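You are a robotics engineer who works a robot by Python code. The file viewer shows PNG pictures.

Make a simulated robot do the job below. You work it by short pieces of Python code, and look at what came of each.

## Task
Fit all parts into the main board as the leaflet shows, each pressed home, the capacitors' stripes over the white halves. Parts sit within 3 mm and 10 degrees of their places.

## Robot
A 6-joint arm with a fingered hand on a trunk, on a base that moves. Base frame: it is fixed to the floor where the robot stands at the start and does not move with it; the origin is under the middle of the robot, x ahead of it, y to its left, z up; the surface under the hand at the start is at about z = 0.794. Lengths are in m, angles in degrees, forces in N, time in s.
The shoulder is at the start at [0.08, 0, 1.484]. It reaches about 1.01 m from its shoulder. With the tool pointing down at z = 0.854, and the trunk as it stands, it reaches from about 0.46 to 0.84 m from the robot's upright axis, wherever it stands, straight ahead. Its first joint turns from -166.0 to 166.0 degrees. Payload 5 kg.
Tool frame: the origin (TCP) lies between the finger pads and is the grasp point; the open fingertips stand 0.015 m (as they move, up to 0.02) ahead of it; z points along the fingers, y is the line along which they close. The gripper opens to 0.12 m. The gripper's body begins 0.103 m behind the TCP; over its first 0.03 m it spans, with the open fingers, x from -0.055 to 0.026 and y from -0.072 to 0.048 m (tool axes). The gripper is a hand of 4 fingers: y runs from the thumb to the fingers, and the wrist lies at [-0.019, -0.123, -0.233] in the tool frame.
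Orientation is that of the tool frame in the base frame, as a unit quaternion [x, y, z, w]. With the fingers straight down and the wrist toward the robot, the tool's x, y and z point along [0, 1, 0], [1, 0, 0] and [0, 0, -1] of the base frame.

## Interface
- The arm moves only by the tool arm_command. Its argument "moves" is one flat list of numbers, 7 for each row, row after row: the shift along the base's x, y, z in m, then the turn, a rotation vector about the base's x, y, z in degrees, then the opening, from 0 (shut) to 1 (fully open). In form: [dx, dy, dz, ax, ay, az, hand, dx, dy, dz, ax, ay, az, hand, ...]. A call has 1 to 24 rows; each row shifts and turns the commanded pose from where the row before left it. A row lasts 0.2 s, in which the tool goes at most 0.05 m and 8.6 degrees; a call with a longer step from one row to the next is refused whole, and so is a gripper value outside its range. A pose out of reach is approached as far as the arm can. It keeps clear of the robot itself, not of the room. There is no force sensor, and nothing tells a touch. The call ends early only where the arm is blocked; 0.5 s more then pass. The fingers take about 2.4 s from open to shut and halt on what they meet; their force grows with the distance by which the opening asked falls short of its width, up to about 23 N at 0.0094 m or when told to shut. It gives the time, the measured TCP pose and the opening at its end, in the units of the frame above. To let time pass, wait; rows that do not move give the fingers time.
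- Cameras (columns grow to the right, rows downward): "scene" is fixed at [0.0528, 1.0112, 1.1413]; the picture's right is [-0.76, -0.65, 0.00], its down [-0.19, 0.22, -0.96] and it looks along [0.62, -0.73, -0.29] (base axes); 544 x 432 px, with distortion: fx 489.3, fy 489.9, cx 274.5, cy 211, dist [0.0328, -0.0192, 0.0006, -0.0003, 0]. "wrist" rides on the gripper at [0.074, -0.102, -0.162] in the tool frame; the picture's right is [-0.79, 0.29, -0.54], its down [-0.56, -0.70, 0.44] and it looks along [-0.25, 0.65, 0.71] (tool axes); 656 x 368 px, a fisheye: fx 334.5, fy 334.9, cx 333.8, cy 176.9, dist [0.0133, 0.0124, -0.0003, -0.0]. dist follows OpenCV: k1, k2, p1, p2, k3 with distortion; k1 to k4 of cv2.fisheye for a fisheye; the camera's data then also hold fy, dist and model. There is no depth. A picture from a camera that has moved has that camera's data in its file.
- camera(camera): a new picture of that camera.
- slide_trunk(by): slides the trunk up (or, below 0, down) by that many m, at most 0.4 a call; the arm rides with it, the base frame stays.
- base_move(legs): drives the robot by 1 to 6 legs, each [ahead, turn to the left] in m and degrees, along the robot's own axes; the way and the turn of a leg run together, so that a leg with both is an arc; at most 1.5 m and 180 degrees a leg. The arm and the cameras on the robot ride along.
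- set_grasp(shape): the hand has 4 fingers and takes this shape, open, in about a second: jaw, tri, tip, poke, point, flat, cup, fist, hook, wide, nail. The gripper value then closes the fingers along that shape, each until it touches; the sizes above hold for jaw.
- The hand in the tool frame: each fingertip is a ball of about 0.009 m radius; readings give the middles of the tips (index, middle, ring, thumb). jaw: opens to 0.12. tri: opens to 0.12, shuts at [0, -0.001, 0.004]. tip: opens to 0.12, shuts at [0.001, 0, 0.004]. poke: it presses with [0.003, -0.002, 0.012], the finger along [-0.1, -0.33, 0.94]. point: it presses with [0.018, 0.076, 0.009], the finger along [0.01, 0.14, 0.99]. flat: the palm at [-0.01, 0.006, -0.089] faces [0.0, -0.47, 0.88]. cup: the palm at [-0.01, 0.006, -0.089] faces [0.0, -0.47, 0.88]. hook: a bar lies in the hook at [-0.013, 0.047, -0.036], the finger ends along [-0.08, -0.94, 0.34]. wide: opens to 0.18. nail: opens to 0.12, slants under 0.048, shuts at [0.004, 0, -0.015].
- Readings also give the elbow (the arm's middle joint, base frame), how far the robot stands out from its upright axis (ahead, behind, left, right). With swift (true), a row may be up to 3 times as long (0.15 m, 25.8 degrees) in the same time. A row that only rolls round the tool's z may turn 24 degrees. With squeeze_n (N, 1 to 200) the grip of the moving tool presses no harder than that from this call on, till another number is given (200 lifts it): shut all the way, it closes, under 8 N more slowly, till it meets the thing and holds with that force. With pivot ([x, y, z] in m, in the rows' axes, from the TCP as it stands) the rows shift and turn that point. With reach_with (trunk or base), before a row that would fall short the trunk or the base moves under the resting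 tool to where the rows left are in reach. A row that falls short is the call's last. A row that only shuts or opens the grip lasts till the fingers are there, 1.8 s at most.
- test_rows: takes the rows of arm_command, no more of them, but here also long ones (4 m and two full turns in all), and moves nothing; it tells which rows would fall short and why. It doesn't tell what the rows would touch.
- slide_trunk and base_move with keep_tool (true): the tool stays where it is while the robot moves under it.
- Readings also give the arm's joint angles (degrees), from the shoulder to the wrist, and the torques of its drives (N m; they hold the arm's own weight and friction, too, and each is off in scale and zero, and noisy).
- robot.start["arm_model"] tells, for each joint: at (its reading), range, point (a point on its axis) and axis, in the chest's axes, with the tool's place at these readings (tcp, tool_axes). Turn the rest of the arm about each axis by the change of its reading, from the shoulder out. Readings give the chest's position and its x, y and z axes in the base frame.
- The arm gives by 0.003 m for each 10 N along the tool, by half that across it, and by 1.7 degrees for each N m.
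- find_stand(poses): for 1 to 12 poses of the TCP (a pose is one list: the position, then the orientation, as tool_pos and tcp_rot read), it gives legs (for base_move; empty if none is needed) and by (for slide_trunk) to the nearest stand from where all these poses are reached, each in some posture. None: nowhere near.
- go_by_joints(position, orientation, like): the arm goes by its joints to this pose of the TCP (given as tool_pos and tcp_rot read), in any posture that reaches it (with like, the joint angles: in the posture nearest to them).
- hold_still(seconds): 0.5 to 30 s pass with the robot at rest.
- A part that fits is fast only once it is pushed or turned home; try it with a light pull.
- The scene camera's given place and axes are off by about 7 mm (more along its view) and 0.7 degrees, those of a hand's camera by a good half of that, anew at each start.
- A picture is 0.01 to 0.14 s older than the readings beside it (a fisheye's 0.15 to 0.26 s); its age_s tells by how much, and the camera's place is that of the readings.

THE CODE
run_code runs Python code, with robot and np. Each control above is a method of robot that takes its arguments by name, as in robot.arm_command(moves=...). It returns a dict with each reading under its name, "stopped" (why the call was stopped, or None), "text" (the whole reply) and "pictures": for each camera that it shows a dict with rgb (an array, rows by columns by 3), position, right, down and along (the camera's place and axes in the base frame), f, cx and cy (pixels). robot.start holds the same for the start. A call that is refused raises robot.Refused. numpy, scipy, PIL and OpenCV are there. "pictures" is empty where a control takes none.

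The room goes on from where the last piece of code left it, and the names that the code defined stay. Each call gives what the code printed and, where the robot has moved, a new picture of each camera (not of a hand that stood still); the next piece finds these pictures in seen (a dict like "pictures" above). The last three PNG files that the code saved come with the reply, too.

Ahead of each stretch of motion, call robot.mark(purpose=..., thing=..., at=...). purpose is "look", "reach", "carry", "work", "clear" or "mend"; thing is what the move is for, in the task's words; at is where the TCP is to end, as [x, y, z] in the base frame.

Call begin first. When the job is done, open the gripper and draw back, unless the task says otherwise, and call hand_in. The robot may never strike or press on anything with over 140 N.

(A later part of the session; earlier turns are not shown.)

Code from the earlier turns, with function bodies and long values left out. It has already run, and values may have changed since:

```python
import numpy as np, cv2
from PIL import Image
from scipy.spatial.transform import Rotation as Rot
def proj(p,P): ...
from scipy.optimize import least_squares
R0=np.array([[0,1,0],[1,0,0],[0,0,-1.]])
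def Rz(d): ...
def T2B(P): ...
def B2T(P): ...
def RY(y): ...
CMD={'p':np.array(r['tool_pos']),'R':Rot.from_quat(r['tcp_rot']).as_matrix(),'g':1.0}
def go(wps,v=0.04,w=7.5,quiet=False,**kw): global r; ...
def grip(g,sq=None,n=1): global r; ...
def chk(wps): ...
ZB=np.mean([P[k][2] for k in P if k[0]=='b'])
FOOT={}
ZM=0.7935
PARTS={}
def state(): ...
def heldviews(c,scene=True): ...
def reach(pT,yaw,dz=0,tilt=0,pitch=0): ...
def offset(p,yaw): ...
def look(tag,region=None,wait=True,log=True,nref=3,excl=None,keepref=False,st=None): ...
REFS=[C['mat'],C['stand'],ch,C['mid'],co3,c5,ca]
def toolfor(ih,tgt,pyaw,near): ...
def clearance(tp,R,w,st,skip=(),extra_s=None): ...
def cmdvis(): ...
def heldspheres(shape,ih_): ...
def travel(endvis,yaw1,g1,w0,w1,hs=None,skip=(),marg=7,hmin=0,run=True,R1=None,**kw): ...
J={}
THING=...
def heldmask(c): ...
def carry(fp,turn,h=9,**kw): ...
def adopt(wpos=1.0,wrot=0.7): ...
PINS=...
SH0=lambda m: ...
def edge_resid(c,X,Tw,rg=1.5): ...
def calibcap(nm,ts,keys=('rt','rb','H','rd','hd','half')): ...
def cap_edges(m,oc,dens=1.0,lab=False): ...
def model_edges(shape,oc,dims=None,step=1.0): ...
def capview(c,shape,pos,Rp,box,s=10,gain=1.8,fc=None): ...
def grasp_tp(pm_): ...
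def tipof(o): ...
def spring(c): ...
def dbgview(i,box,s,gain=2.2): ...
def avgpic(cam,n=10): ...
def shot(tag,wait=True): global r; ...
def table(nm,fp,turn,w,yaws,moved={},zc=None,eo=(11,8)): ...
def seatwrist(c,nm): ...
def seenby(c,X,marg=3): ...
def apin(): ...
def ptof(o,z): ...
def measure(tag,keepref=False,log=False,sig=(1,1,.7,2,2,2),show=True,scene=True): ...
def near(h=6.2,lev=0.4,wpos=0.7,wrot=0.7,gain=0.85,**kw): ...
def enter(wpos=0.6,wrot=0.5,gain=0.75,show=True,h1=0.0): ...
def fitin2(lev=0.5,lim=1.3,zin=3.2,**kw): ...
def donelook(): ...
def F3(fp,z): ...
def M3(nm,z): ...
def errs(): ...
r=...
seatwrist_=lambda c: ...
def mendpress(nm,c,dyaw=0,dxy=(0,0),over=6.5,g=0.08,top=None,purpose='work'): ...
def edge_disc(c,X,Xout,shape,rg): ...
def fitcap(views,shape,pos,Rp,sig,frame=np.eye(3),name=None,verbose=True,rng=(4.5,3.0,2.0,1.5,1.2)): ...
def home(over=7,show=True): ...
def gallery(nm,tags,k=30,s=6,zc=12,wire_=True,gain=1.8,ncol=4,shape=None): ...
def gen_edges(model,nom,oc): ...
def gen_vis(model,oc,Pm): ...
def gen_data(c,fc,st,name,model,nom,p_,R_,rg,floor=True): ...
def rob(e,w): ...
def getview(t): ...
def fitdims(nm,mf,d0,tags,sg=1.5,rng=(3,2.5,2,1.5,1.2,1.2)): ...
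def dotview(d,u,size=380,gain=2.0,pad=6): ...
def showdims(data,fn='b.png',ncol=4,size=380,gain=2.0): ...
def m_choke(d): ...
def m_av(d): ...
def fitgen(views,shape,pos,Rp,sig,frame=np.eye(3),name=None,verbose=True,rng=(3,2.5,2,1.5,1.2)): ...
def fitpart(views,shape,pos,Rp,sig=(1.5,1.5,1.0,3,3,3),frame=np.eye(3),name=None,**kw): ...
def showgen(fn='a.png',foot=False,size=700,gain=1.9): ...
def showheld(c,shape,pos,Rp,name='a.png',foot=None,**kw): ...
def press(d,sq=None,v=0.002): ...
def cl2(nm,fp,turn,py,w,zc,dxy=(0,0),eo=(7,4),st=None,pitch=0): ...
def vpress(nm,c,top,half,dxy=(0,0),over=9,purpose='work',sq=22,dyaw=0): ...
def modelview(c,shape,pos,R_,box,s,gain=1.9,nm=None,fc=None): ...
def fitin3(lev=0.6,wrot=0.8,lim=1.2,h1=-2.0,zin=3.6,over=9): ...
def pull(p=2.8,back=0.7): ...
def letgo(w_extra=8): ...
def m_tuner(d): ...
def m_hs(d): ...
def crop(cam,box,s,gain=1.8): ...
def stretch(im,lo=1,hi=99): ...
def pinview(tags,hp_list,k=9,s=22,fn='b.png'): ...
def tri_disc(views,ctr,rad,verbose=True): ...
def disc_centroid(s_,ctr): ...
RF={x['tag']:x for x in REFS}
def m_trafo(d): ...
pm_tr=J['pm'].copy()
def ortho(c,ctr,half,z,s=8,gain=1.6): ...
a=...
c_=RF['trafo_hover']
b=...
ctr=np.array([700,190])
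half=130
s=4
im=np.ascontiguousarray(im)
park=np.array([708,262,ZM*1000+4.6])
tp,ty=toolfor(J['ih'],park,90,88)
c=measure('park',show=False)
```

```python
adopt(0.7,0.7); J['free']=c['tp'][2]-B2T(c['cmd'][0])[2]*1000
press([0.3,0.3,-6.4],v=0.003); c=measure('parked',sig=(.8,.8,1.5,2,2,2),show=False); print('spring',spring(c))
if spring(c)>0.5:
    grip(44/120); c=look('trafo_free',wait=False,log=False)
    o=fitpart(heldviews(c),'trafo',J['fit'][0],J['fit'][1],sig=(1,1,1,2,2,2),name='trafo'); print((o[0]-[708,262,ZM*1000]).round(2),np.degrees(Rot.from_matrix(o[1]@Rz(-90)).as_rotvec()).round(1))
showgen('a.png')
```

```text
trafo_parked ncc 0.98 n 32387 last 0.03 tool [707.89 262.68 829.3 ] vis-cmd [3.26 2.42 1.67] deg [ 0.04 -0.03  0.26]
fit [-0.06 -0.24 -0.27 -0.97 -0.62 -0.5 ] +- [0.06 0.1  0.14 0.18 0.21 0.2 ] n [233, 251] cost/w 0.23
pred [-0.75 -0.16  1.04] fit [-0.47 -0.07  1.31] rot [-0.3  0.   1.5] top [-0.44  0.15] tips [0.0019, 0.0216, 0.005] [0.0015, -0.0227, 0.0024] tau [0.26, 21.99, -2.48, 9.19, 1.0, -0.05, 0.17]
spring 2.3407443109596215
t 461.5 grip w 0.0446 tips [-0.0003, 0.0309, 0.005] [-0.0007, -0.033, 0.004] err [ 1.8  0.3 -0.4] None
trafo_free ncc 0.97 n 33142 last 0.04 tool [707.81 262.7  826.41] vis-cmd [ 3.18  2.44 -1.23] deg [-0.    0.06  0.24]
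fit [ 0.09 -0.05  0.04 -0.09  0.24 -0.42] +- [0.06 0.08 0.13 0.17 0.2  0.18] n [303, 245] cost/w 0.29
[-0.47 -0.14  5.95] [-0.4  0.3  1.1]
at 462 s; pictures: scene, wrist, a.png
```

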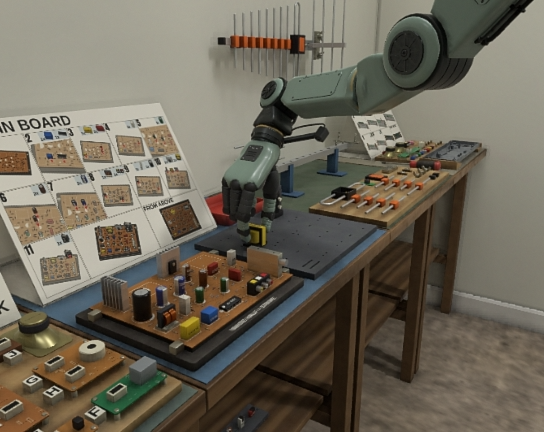

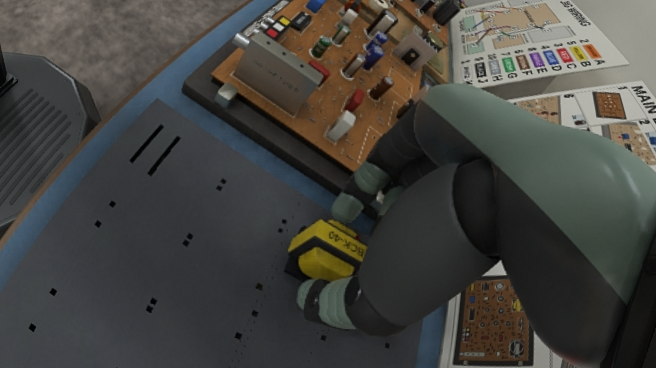

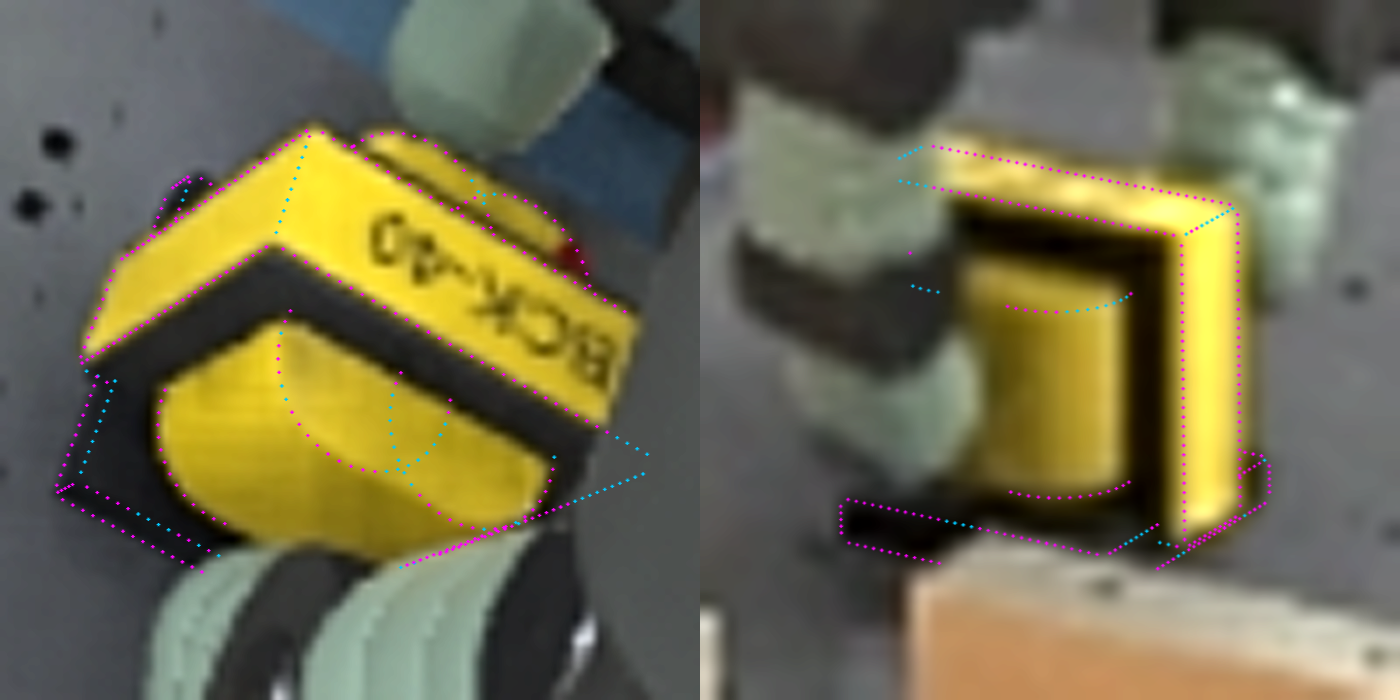

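```python
pk=o[0].copy(); pyaw=91.1-180
PARTS['trafo'].update(p=pk.copy(),yaw=pyaw,on='mat')
y0=CMD['yaw']; P0,_=cmdvis(); y1=pyaw-2.0
J.clear(); J.update(name='trafo',shape='trafo',yaw=y1,w=31.9,zc=25,dxy=np.array([0.,0.]),g=44/120)
endvis=grasp_tp(pk)+[0,0,38.5+12.5-25]; end=endvis-offset(endvis,y1); print(P0,y0,end,y1)
robot.mark(purpose='mend',thing=THING['trafo'],at=[float(x) for x in T2B(grasp_tp(pk)/1000)])
Dl=Rot.from_matrix(CMD['R']@RY(y0).T).as_rotvec(); W=[]; st=state(); n=22; worst=(99,None)
W.append(((P0+[0,0,7])/1000,CMD['R'],J['g'],0.008))
for k in range(1,n+1):
    f=k/n; y=y0+(y1-y0)*f; fz=min(1,(7+6.5*k)/(end[2]-P0[2]))
    pv=(P0+offset(P0,y0))*(1-f)+endvis*f; pv[2]=(P0+offset(P0,y0))[2]*(1-fz)+endvis[2]*fz
    W.append(((pv-offset(pv,y))/1000,Rot.from_rotvec(Dl*(1-f)).as_matrix()@RY(y),J['g'],0.02)); worst=min(worst,clearance(pv,Rz(y)@R0,44,st),key=lambda a:a[0])
print(worst); assert worst[0]>3 and chk(W)
go(W,w=8.59); CMD['yaw']=y1
c=look('trafo_hover2',keepref=True); J['hover']=c
o=fitpart(heldviews(c),'trafo',pk,Rz(pyaw),sig=(.6,.6,.5,.5,.5,1),name='trafo'); print((o[0]-pk).round(2),np.degrees(Rot.from_matrix(o[1]@Rz(-pyaw)).as_rotvec()).round(1)); showgen('a.png')
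for i in (0,3): print((c['tp']+c['tR']@(np.array(c['tips'][i])*1000)-o[0]).round(1))
```

```text
[704.62476017 260.25889866 827.63118697] 88.47814276113536 [704.44425708 258.68659283 856.35340173] -90.9
(5.2, 'trafo')
ik ok True lo [  -1.    8.    0.   43.  -37.  -98. -111.] hi [ 24.  38.   0.  95.  37. -66.  89.]
t 466.7 T [0.7069 0.2598 0.8571] err mm [2.5 1.1 0.7] deg [-0.34  0.03  0.61] w 0.0441 tau [0.69, 20.38, -2.98, 11.06, -1.3, 0.23, 0.23]
trafo_hover2 ncc 0.90 n 19836 last 0.22 tool [706.18 260.23 854.21] vis-cmd [ 1.74  1.55 -2.14] deg [-0.11  0.01  0.35]
fit [ 1.    0.36 -0.54  0.43 -0.   -0.05] +- [0.07 0.1  0.17 0.19 0.21 0.19] n [281, 283] cost/w 0.25
[ 1.    0.51 -0.54] [ 0.4 -0.  -0. ]
[ -2.9 -33.   50.4]
[-1.6 29.8 51.6]
at 467 s; pictures: scene, wrist, a.png
```

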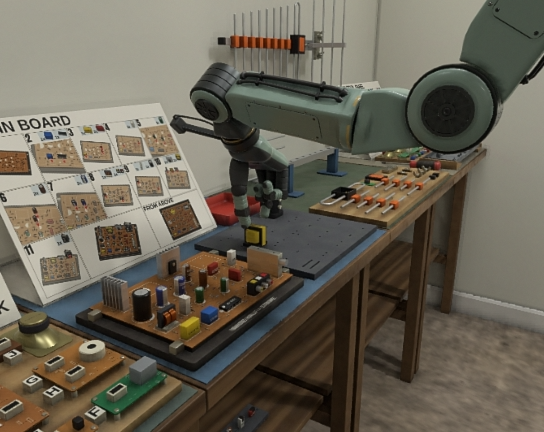

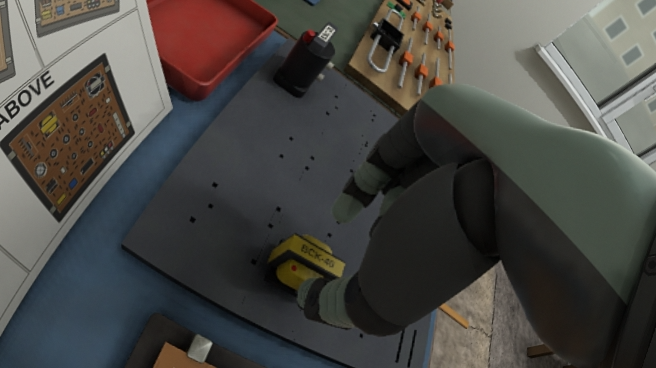

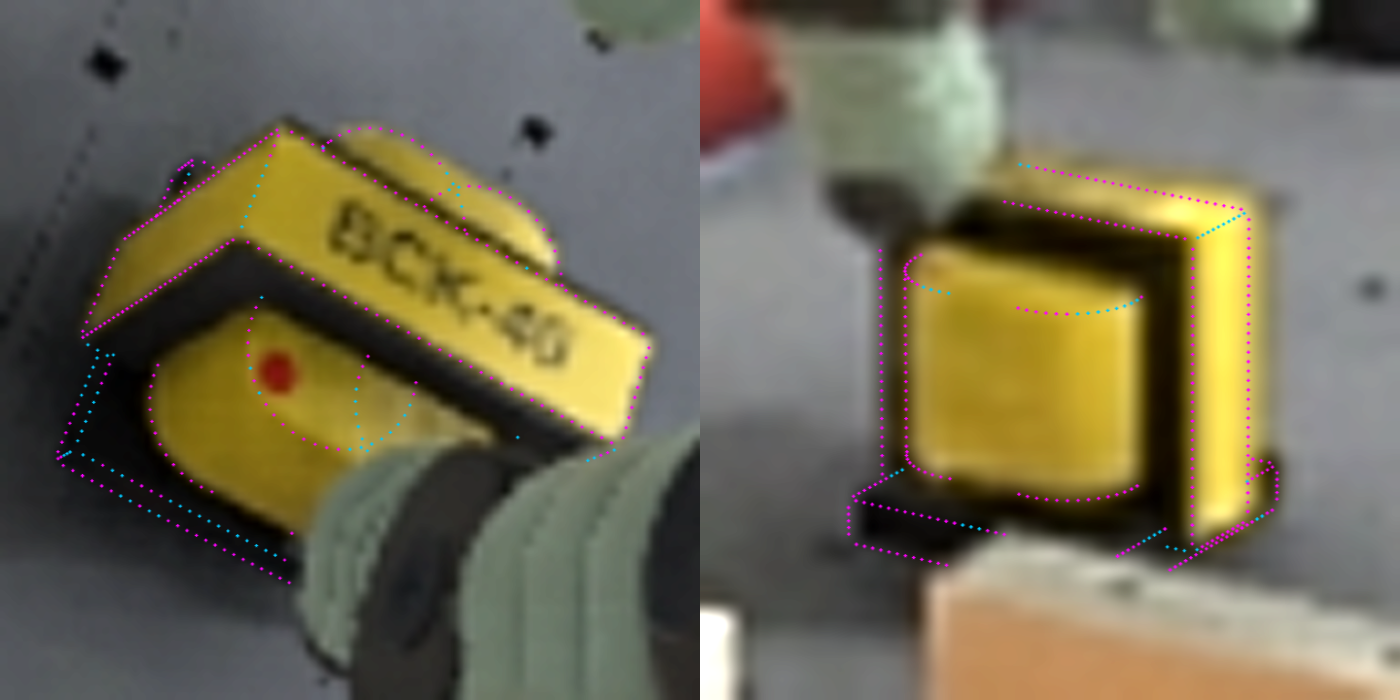

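```python
pm_=(o[0]*0.7+pk*0.3); J['pm']=pm_; J['dxy']=np.array([0.9,0.0])
d=grasp_tp(pm_)-c['tp']; p0_=B2T(CMD['p']); print('corr',d.round(1))
go([(p0_+np.r_[d[:2],-5]/1000,CMD['R'],J['g'],0.006),(p0_+d/1000,CMD['R'],J['g'],0.008)],quiet=True)
grip(0.0,20); c=look('trafo_grip2',wait=False,log=False,excl=heldmask(J['hover'])); J['grip']=c
o=fitpart(heldviews(c),'trafo',pm_,Rz(pyaw),sig=(1,1,.5,1.5,1.5,2),name='trafo'); J['ih']=(c['tR'].T@(o[0]-c['tp']),c['tR'].T@o[1]); print('in hand',J['ih'][0].round(2))
for i in (0,3): print((c['tp']+c['tR']@(np.array(c['tips'][i])*1000)-o[0]).round(1))
im=np.ascontiguousarray(ortho(J['hover'],pm_tr,28,ZM*1000,10,2.2))
for a,b in PINS['trafo']: cv2.circle(im,(int((28+b)*10),int((28+a)*10)),3,(255,0,0),-1)
Image.fromarray(im).save('b.png')
if abs(r['width']-0.0265)<0.003:
    J['yaw']=-2; c=carry('trafo',0,10,marg=9); print(errs())
```

```text
corr [  1.1   1.2 -25.6]
t 469.9 grip w 0.0263 tips [0.001, 0.0217, 0.0041] [0.0003, -0.0227, 0.0032] err [ 2.7  1.4 -0.2] None
trafo_grip2 ncc 0.98 n 22224 last 0.03 tool [707.11 262.07 827.61] vis-cmd [ 1.53  2.19 -3.1 ] deg [-0.14  0.02  0.41]
fit [ 0.52  0.73  0.39  0.84 -0.12  0.64] +- [0.07 0.12 0.17 0.24 0.22 0.24] n [219, 256] cost/w 0.28
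in hand [ 1.68 -1.26 28.14]
[ -0.9 -22.9  24.1]
[-1.2 21.5 24.9]
h 894 rows 17 ends [48.0, 14.2]
ik ok True lo [ -16.   14.    0.   69.  -38. -100.   20.] hi [ -2.  24.   0.  93. -12. -64.  91.]
t 473.9 T [0.7364 0.512  0.8435] err mm [1.8 1.  0.8] deg [-0.02 -0.16  0.76] w 0.0258 tau [0.61, 18.37, -2.87, 13.25, -0.23, 1.66, 0.22]
trafo_over ncc 0.98 n 13318 last 0.03 tool [737.36 512.39 842.67] vis-cmd [ 2.82  1.36 -0.01] deg [ 0.26 -0.06  0.67]
fit [-0.39  0.44  1.39  0.66  0.    0.16] +- [0.08 0.12 0.18 0.18 0.22 0.2 ] n [242, 257] cost/w 0.26
pred [-0.55  0.32 11.15] fit [-0.36 -0.07  9.76] rot [0.4 1.6 0.5] top [ 0.73 -0.36] tips [0.001, 0.0217, 0.0041] [0.0003, -0.0227, 0.0032] tau [1.44, 17.87, -2.86, 12.73, -0.2, 1.48, 0.26]
(array([1.7, 1.1, 0.9]), array([-0.02, -0.16,  0.6 ]), [-15.5, 14.8, 0.0, 84.5, -12.2, -64.2, 20.4], [0.647, 0.6211, 0.8436])
at 474 s; pictures: scene, wrist, b.png, a.png
```

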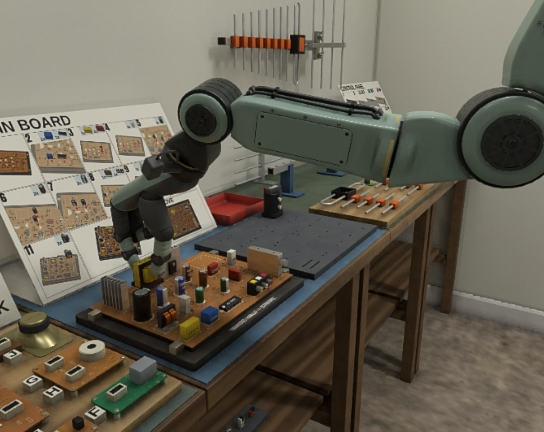

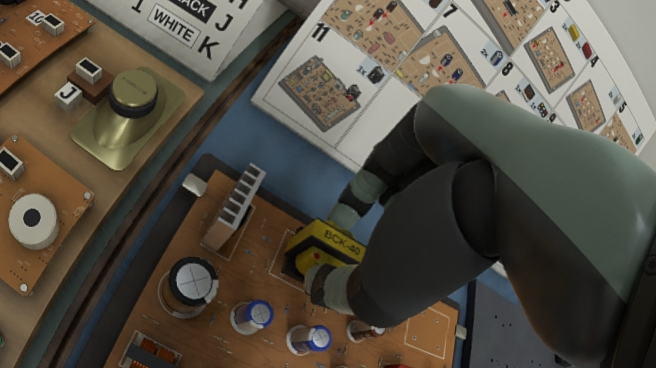

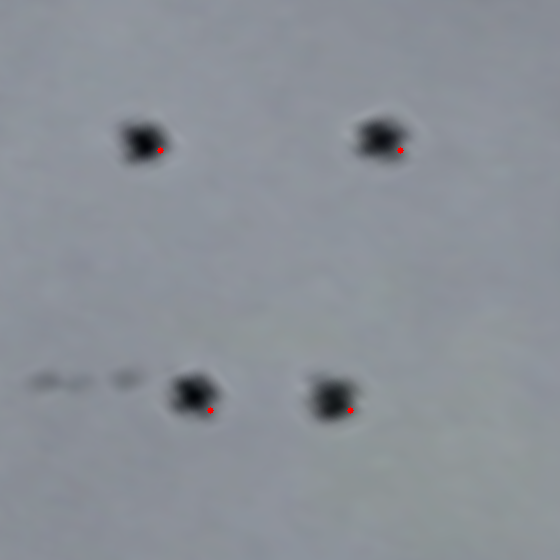

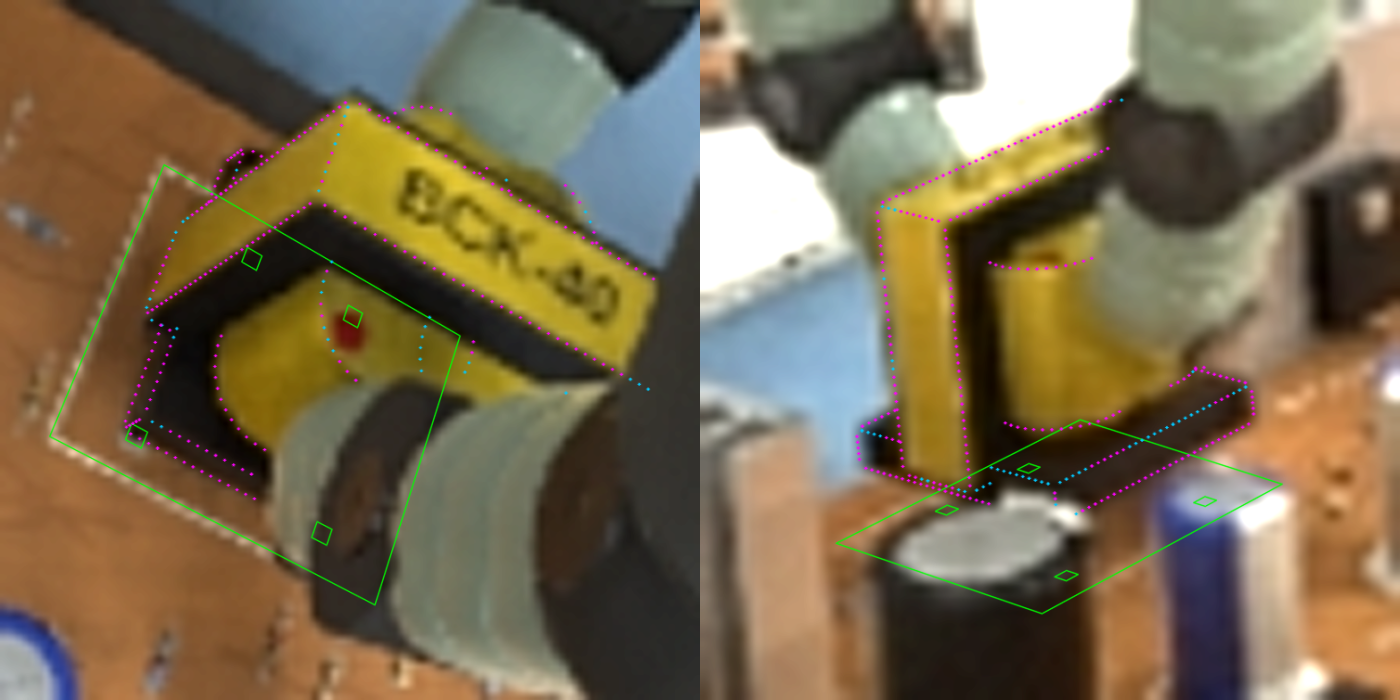

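```python
_apin=apin
def apin(): return 5.7 if J['shape'] in('trafo','fly') else _apin()
c=near(h=7.4,lev=0.8,wpos=0.9,wrot=0.9,gain=0.95); print(ptof(J['fit'],-5.7))
```

```text
align [-0.23  0.19 -2.48] [-0.4 -1.2 -0.5]
trafo_near ncc 0.99 n 13128 last 0.03 tool [737.64 513.18 840.34] vis-cmd [3.32 1.96 0.14] deg [0.29 0.15 0.41]
fit [-0.14 -0.24  0.12  0.81 -0.49 -0.6 ] +- [0.08 0.11 0.18 0.18 0.2  0.21] n [250, 248] cost/w 0.24
pred [0.44 0.62 7.55] fit [-0.09  0.32  7.43] rot [-0.3  1.3  0.3] top [0.83 0.55] tips [0.001, 0.0217, 0.0041] [-0.0002, -0.0225, 0.0025] tau [1.42, 19.32, -2.45, 14.07, -0.31, 2.05, 0.23]
[-0.22  0.29  1.74]
at 476 s; pictures: scene, wrist, a.png
```

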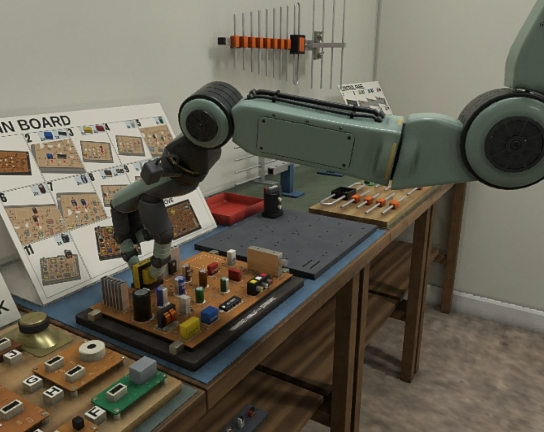

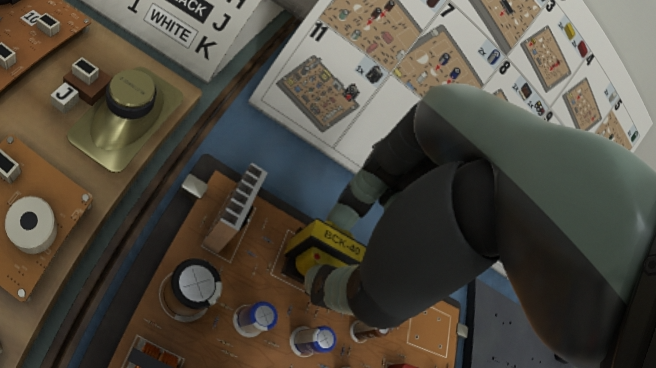

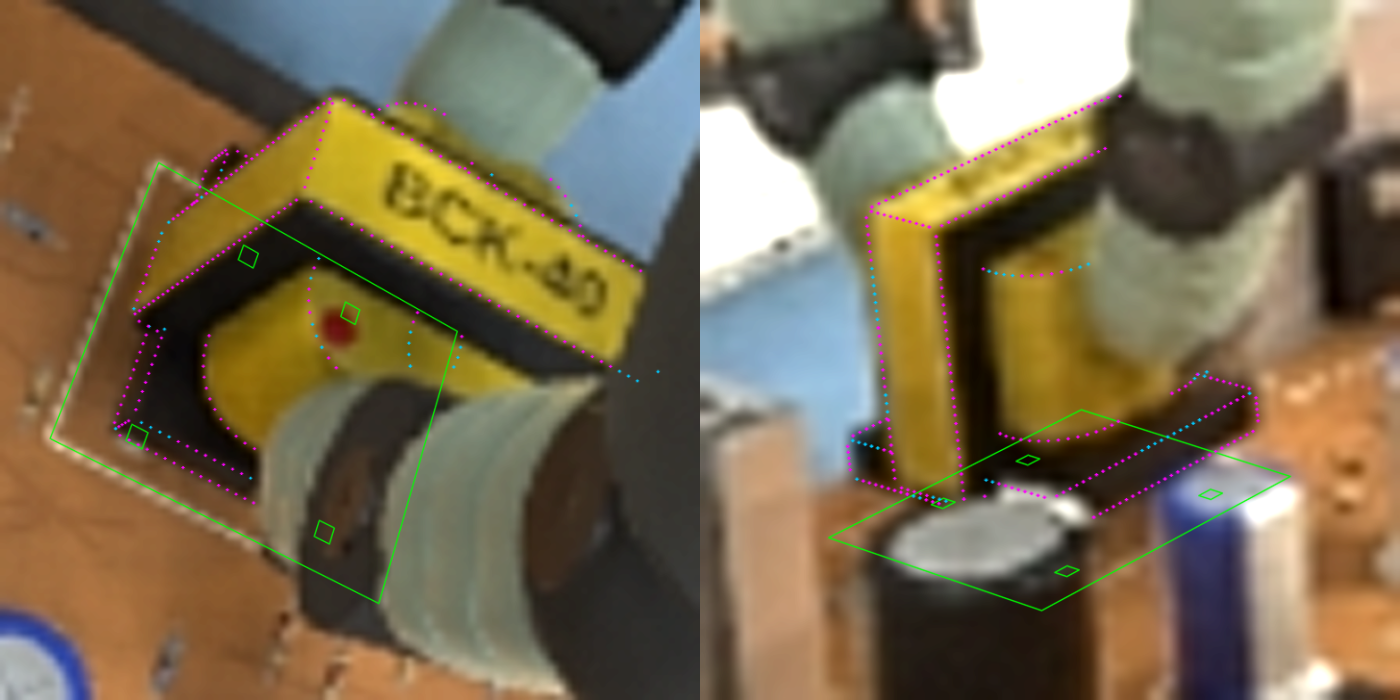

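```python
z=enter(wpos=0.8,wrot=0.8,h1=-0.5); J['cmd0']=B2T(CMD['p'])*1000
```

```text
last corr [ 0.1  -0.36 -0.7 ] [ 0.  -0.  -0.2]
trafo_in ncc 0.99 n 13288 last 0.02 tool [738.01 513.22 836.53] vis-cmd [3.62 2.27 4.29] deg [ 0.33 -0.04  0.66]
fit [-0.04 -0.42 -0.45  0.66 -0.47  0.01] +- [0.08 0.12 0.2  0.19 0.19 0.21] n [258, 197] cost/w 0.22
pred [0.49 0.44 3.64] fit [-0.18  0.26  4.09] rot [-0.6  1.7  0.2] top [0.96 0.7 ] tips [0.0019, 0.021, 0.0047] [-0.0002, -0.0225, 0.0025] tau [1.73, 15.85, -2.91, 10.5, -0.3, 1.34, 0.19]
entered to 3.6 spring 4.1
at 478 s; pictures: scene, wrist, a.png
```

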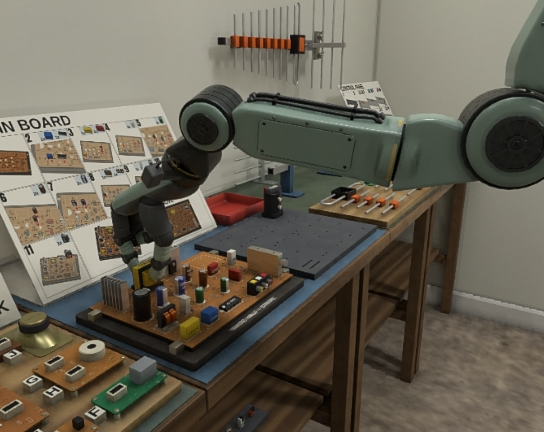

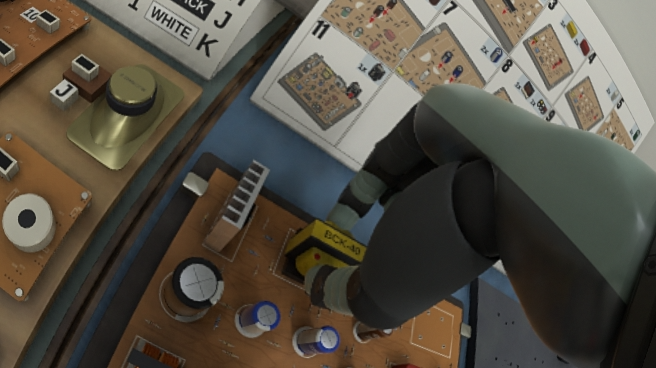

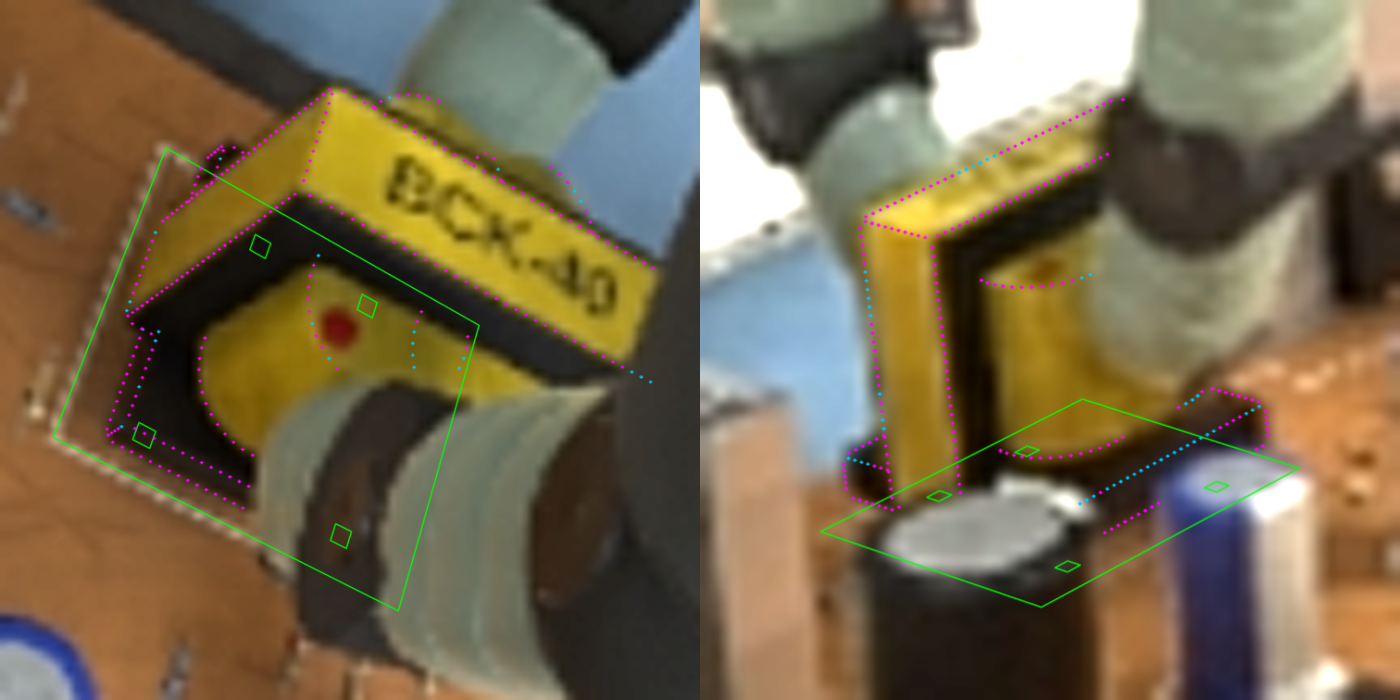

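```python
adopt(0.8,0.8)
press([-0.7,-0.3,-(4.0+9-4.1)],sq=22); c=measure('home',sig=(.6,.6,1.5,2,2,1.5)); print('spring',spring(c)); J['home']=c
```

```text
trafo_home ncc 0.99 n 13469 last 0.00 tool [737.98 512.49 832.23] vis-cmd [4.3  1.84 8.89] deg [ 0.43 -0.35  0.69]
fit [ 0.32 -0.66 -0.52 -0.57  1.12 -0.2 ] +- [0.09 0.13 0.22 0.19 0.2  0.21] n [254, 170] cost/w 0.26
pred [ 0.08 -0.39 -0.3 ] fit [-0.36  0.34  0.2 ] rot [0.6 0.6 0.5] top [ 0.06 -0.1 ] tips [0.0019, 0.021, 0.0047] [-0.0004, -0.0232, 0.0029] tau [1.6, 10.94, -2.45, 5.75, 0.01, 0.43, 0.0]
spring 8.7484855773655
at 479 s; pictures: scene, wrist, a.png
```

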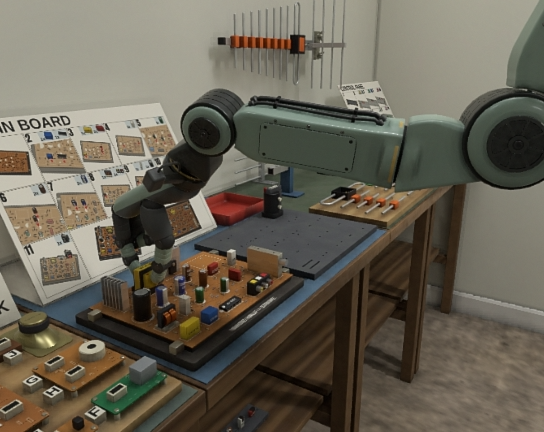

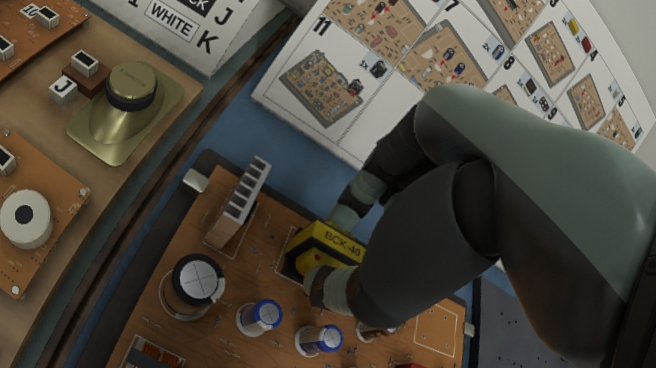

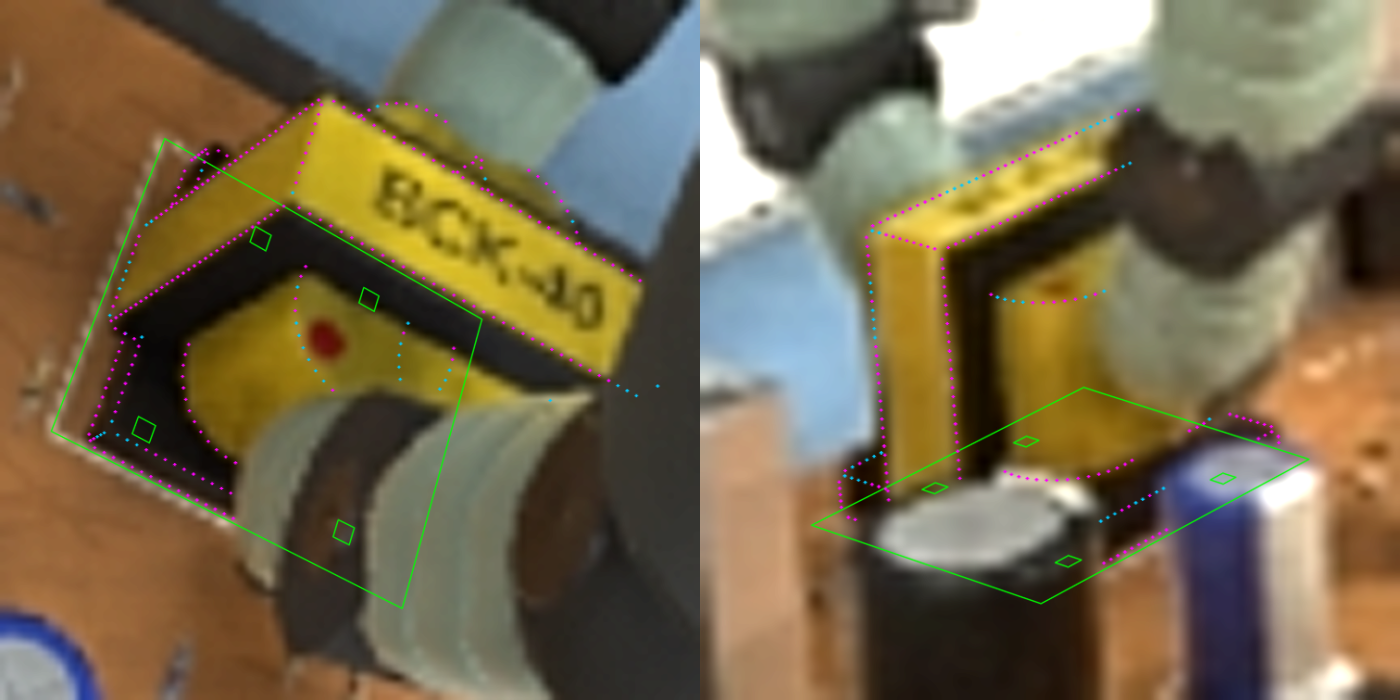

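```python
c2=pull(p=3.2)
tilt=np.degrees(Rot.from_matrix(J['fit'][1]).as_rotvec())
if J['fit'][0][2]-J['tgt'][2]<0.9 and np.abs(tilt[:2]).max()<1.6:
    letgo(7); c=donelook()
    o=fitpart(heldviews(c),'trafo',J['tgt'],Rz(0),sig=(1,1,1.5,2,2,2),name='trafo',rng=(1.5,1.2,1)); print((o[0]-J['tgt']).round(2),np.degrees(Rot.from_matrix(o[1]).as_rotvec()).round(1)); showgen('a.png',foot=True)
```

```text
trafo_pull ncc 0.99 n 13537 last 0.01 tool [737.92 512.19 833.36] vis-cmd [ 3.74  1.33 -1.92] deg [0.29 0.15 0.73]
fit [ 0.64 -0.56  0.53 -1.13  1.29 -0.1 ] +- [0.09 0.13 0.21 0.18 0.19 0.21] n [261, 181] cost/w 0.28
pred [-0.24 -0.76  0.84] fit [-0.35  0.33  0.29] rot [0.6 0.5 0.4] top [ 0.02 -0.1 ] tips [0.0019, 0.021, 0.0047] [-0.0004, -0.0232, 0.0029] tau [1.66, 20.26, -2.75, 14.86, -0.49, 2.15, 0.35]
pull: tool rose 1.14 spring -2.1
t 482.1 grip w 0.0396 tips [0.0005, 0.0292, 0.0052] [0.0003, -0.0299, 0.0026] err [2.5 1.2 1.5] None
trafo_done ncc 0.99 n 13527 last 0.02 tool [738.24 512.17 835.56] vis-cmd [4.06 1.31 0.27] deg [0.3  0.02 0.57]
fit [-0.16  0.1   0.3   0.37  0.49  0.35] +- [0.12 0.09 0.2  0.18 0.18 0.2 ] n [276, 192] cost/w 0.22
[-0.34  0.23  0.3 ] [0.4 0.5 0.3]
at 482 s; pictures: scene, wrist, a.png
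```

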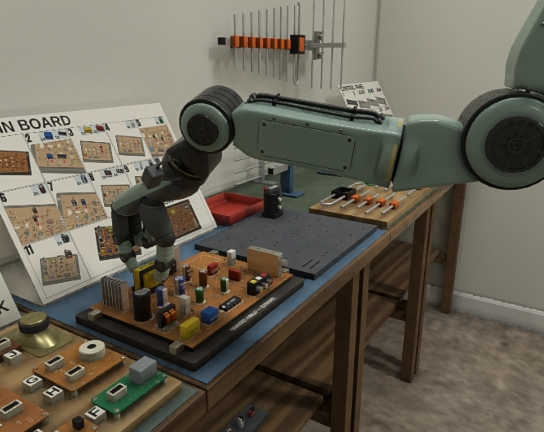

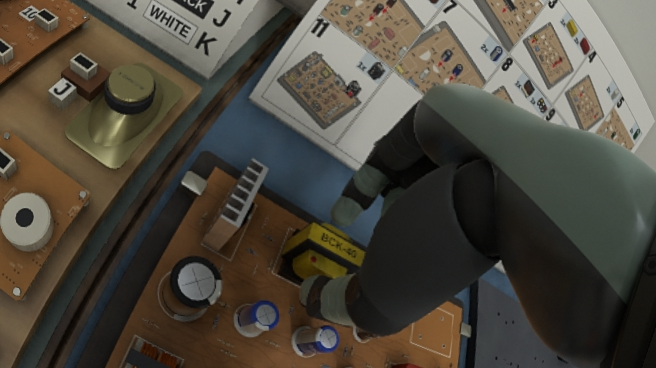

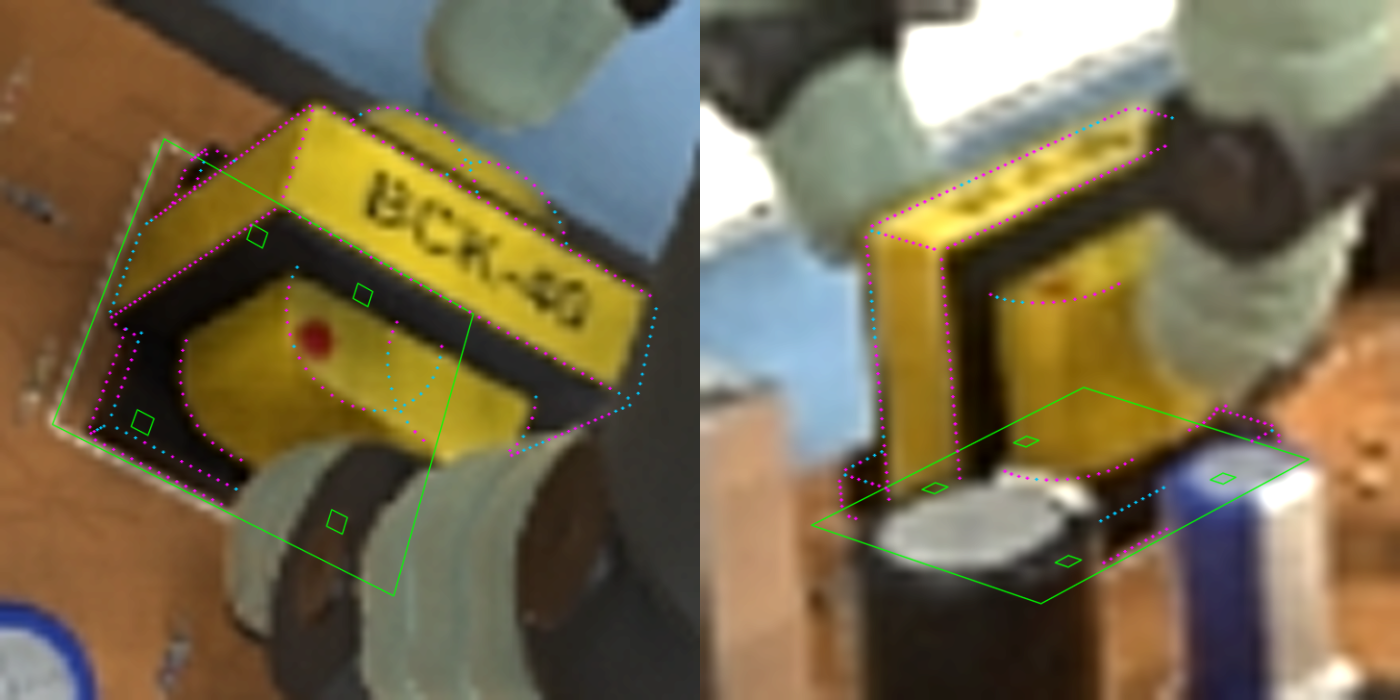

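```python
RF.update({x['tag']:x for x in REFS}); RF['trafo_done']=c
Image.fromarray(gallery('fly',['mat','green2_hover','brown2_hover','big_hover','hs2_hover','hs2_grip','trafo_hover2','s:trafo_done'],k=66,s=3,zc=34,wire_=False,gain=2.6)).resize((1760,880)).save('a.png')
def rot_crop(cam,u,k,ang,s,gain=1.4):
    M=cv2.getRotationMatrix2D((float(u[0]),float(u[1])),ang,s); M[:,2]+=np.array([k*s,k*s])-np.array(u)
    return np.clip(cv2.warpAffine(cam['rgb'].astype(np.float32),M,(2*k*s,2*k*s),flags=cv2.INTER_CUBIC)*gain,0,255).astype(np.uint8)
h2=RF['hs2_done']
ims=[rot_crop(h2,(178,75),22,-15,10),rot_crop(h2,(36,238),22,-30,10),rot_crop(h2,(14,192),22,-30,10),rot_crop(RF['trafo_hover2'],(95,85),22,-40,10)]
ims2=[rot_crop(RF['trafo_hover'],(290,52),22,33,10),rot_crop(c,(354,89),22,35,10),rot_crop(c,(378,69),22,35,10),rot_crop(RF['trafo_hover2'],(50,123),22,-40,10)]
Image.fromarray(np.vstack([np.hstack(ims),np.hstack(ims2)])).save('b.png')
```

```text
at 482 s; pictures: a.png, b.png
```

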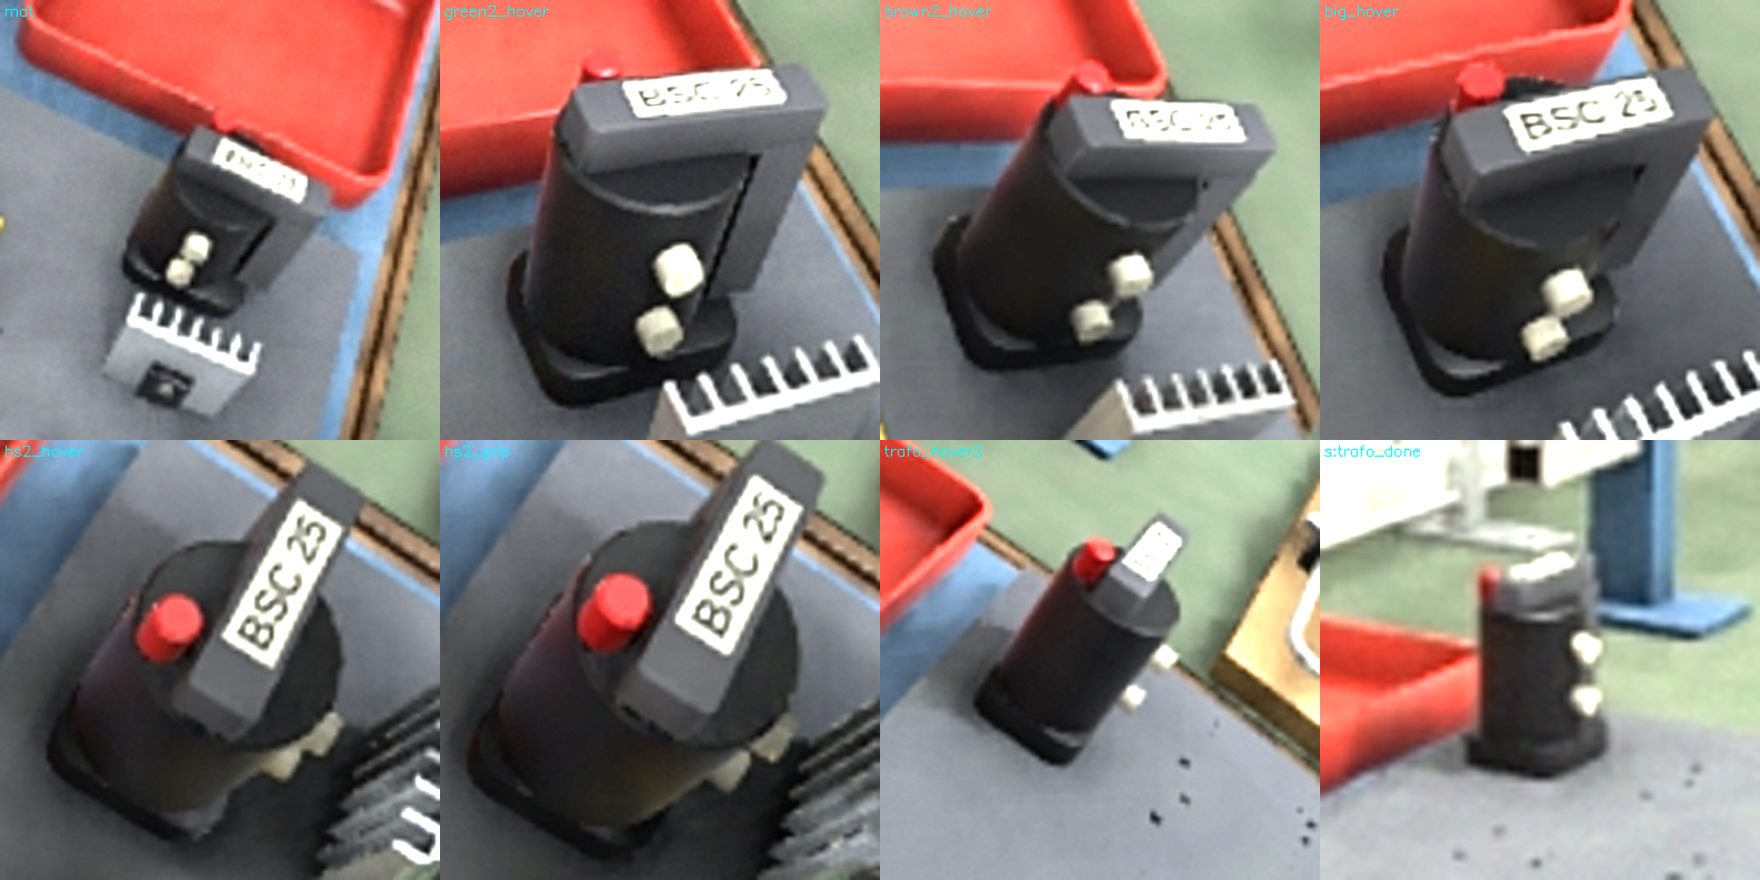

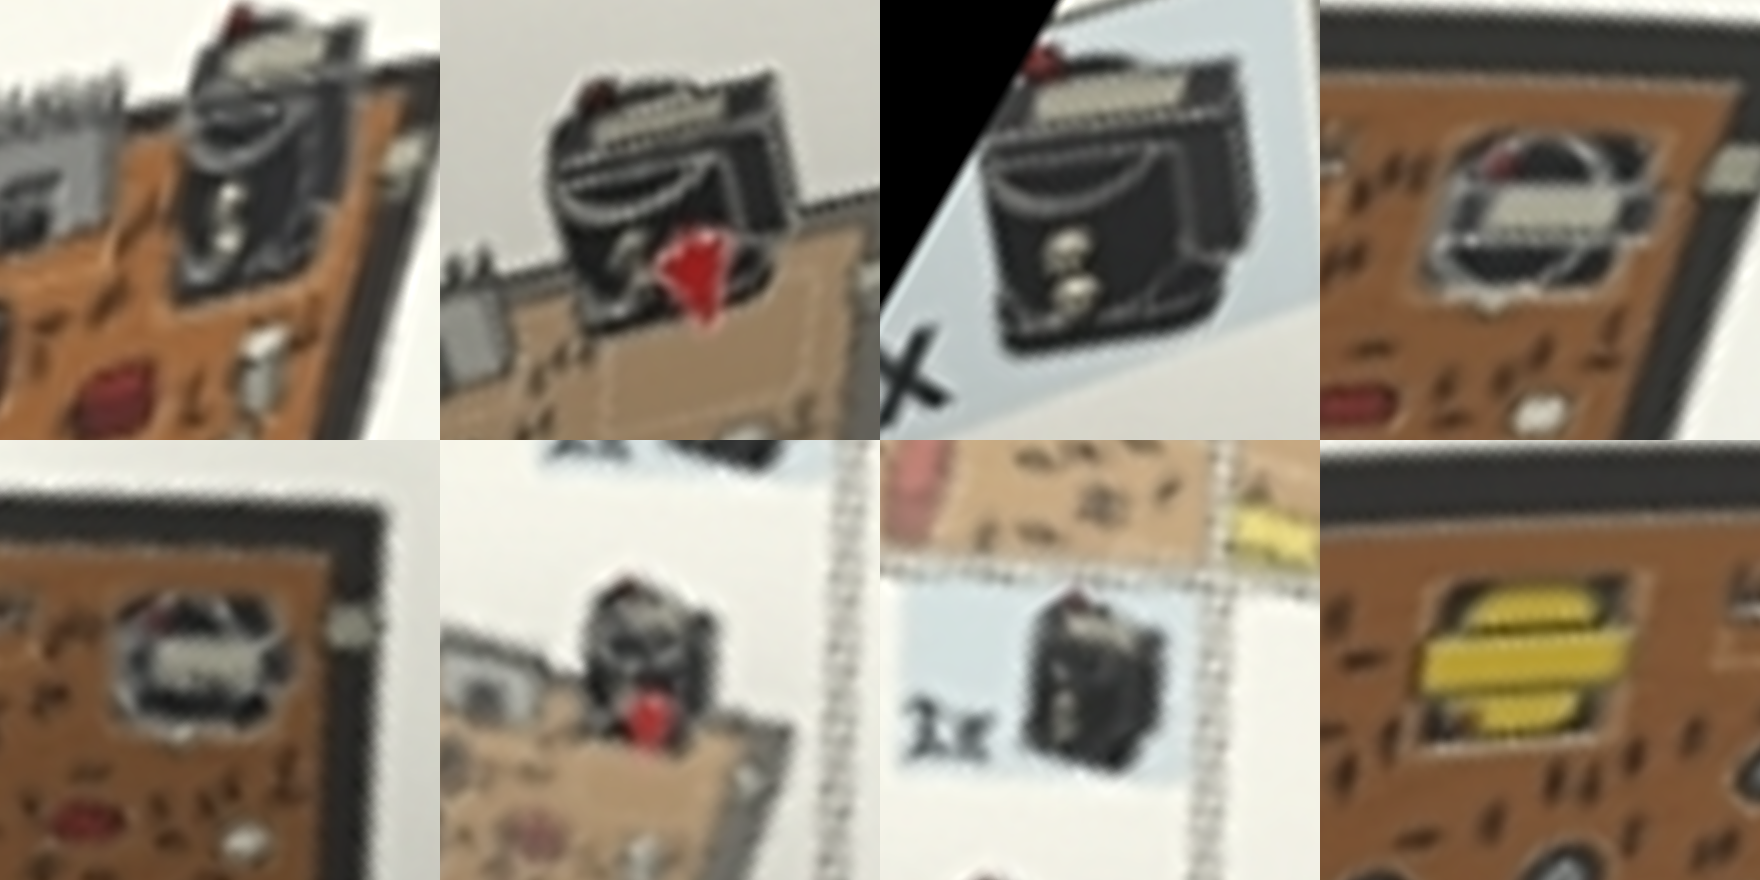

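```python
def m_fly(d):
    r_=d['br']; h=d['bh']; B=[('b',(0,0,h/2),(d['bn'],d['bl']-2*r_,h),1),('b',(0,0,h/2),(d['bn']-2*r_,d['bl'],h),1)]+[('c',(a*(d['bn']/2-r_),b*(d['bl']/2-r_),h/2),(2*r_,2*r_,h),1) for a in(-1,1) for b in(-1,1)]
    return B+[('c',(0,d['cl'],(d['ch']+h)/2),(d['cd'],d['cd'],d['ch']-h),1),
      ('b',(0,(d['t0']+d['t1'])/2,(d['H']+d['ch'])/2),(d['tn'],d['t1']-d['t0'],d['H']-d['ch']),1),
      ('b',(0,(d['t0']+d['g1'])/2,(d['gz']+d['ch'])/2),(d['tn'],d['g1']-d['t0'],d['ch']-d['gz']),1),
      ('m',(0,d['al'],d['H']+0.1),(d['an'],d['aw'],0),1),
      ('n',((d['kn']-16)/2,d['kl'],d['k0']),(-16-d['kn'],d['kd'],d['kd']),1),('n',((d['kn']-16)/2,d['kl'],d['k1']),(-16-d['kn'],d['kd'],d['kd']),1),
      ('c',(d['rn'],d['rl'],(d['rh']+d['ch'])/2),(d['rd'],d['rd'],d['rh']-d['ch']),1)]
def triang(obs):
    A=np.zeros((3,3)); b=np.zeros(3)
    for t,u in obs:
        cam=getview(t)[0]; x0=PARTS['fly']['p']+[0,0,30]
    s=least_squares(lambda x:np.concatenate([proj(getview(t)[0],T2B(x/1000))[0]-u for t,u in obs]),x0); return (s.x-PARTS['fly']['p']).round(1),np.abs(s.fun).max().round(1)
T8=['mat','green2_hover','brown2_hover','big_hover','hs2_hover','hs2_grip','trafo_hover2']
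def gp(i,x,y):
    t=T8[i]; cam=RF[t]; u=proj(cam,T2B((PARTS['fly']['p']+[0,0,34])/1000))[0].round().astype(int); u=np.array([np.clip(u[0],66,656-66),np.clip(u[1],66,368-66)])
    return t,u-66+(np.array([x-440*(i%4),y-440*(i//4)])+.5)*132/440-.5
print('nub top',triang([gp(1,603,62),gp(3,1482,77),gp(4,178,615),gp(5,623,597),gp(6,1101,548)]))
print('bar top front-left',triang([gp(1,588,129),gp(3,1470,162),gp(4,252,707),gp(5,708,713)]))
print('bar top rear-right',triang([gp(1,803,64),gp(3,1684,70),gp(4,312,462)]))
print('bar top front-right',triang([gp(1,826,100),gp(2,1277,146),gp(4,363,500),gp(5,825,473)]))
print('label FL',triang([gp(1,633,115),gp(3,1521,153),gp(4,272,670),gp(5,731,657)]))
print('label RR',triang([gp(1,775,68),gp(3,1655,78),gp(4,302,498),gp(5,757,475)]))
print('knob hi',triang([gp(0,195,251),gp(1,683,277),gp(2,1133,282),gp(3,1572,302),gp(6,1170,660)]))
print('knob lo',triang([gp(0,178,277),gp(1,662,338),gp(2,1094,326),gp(3,1548,349),gp(6,1139,700)]))
print('leg bottom FR',triang([gp(0,266,290),gp(1,750,290),gp(3,1625,268)]))
```

```text
nub top (array([13.7, 13.9, 66.3]), np.float64(1.1))
bar top front-left (array([-3.6, 22.6, 67.6]), np.float64(3.2))
bar top rear-right (array([  7. , -25.3,  67.1]), np.float64(1.0))
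bar top front-right (array([ -4.2, -25.6,  67.4]), np.float64(1.1))
label FL (array([-3.5, 14.1, 68.2]), np.float64(1.2))
label RR (array([  5.5, -17.5,  67.9]), np.float64(0.8))
knob hi (array([-21.9,   6.2,  43.5]), np.float64(0.6))
knob lo (array([-22.2,   6.7,  25.8]), np.float64(0.6))
leg bottom FR (array([ -3.6, -27. ,   8.8]), np.float64(0.9))
at 482 s; pictures: none, as the robot has not moved
```

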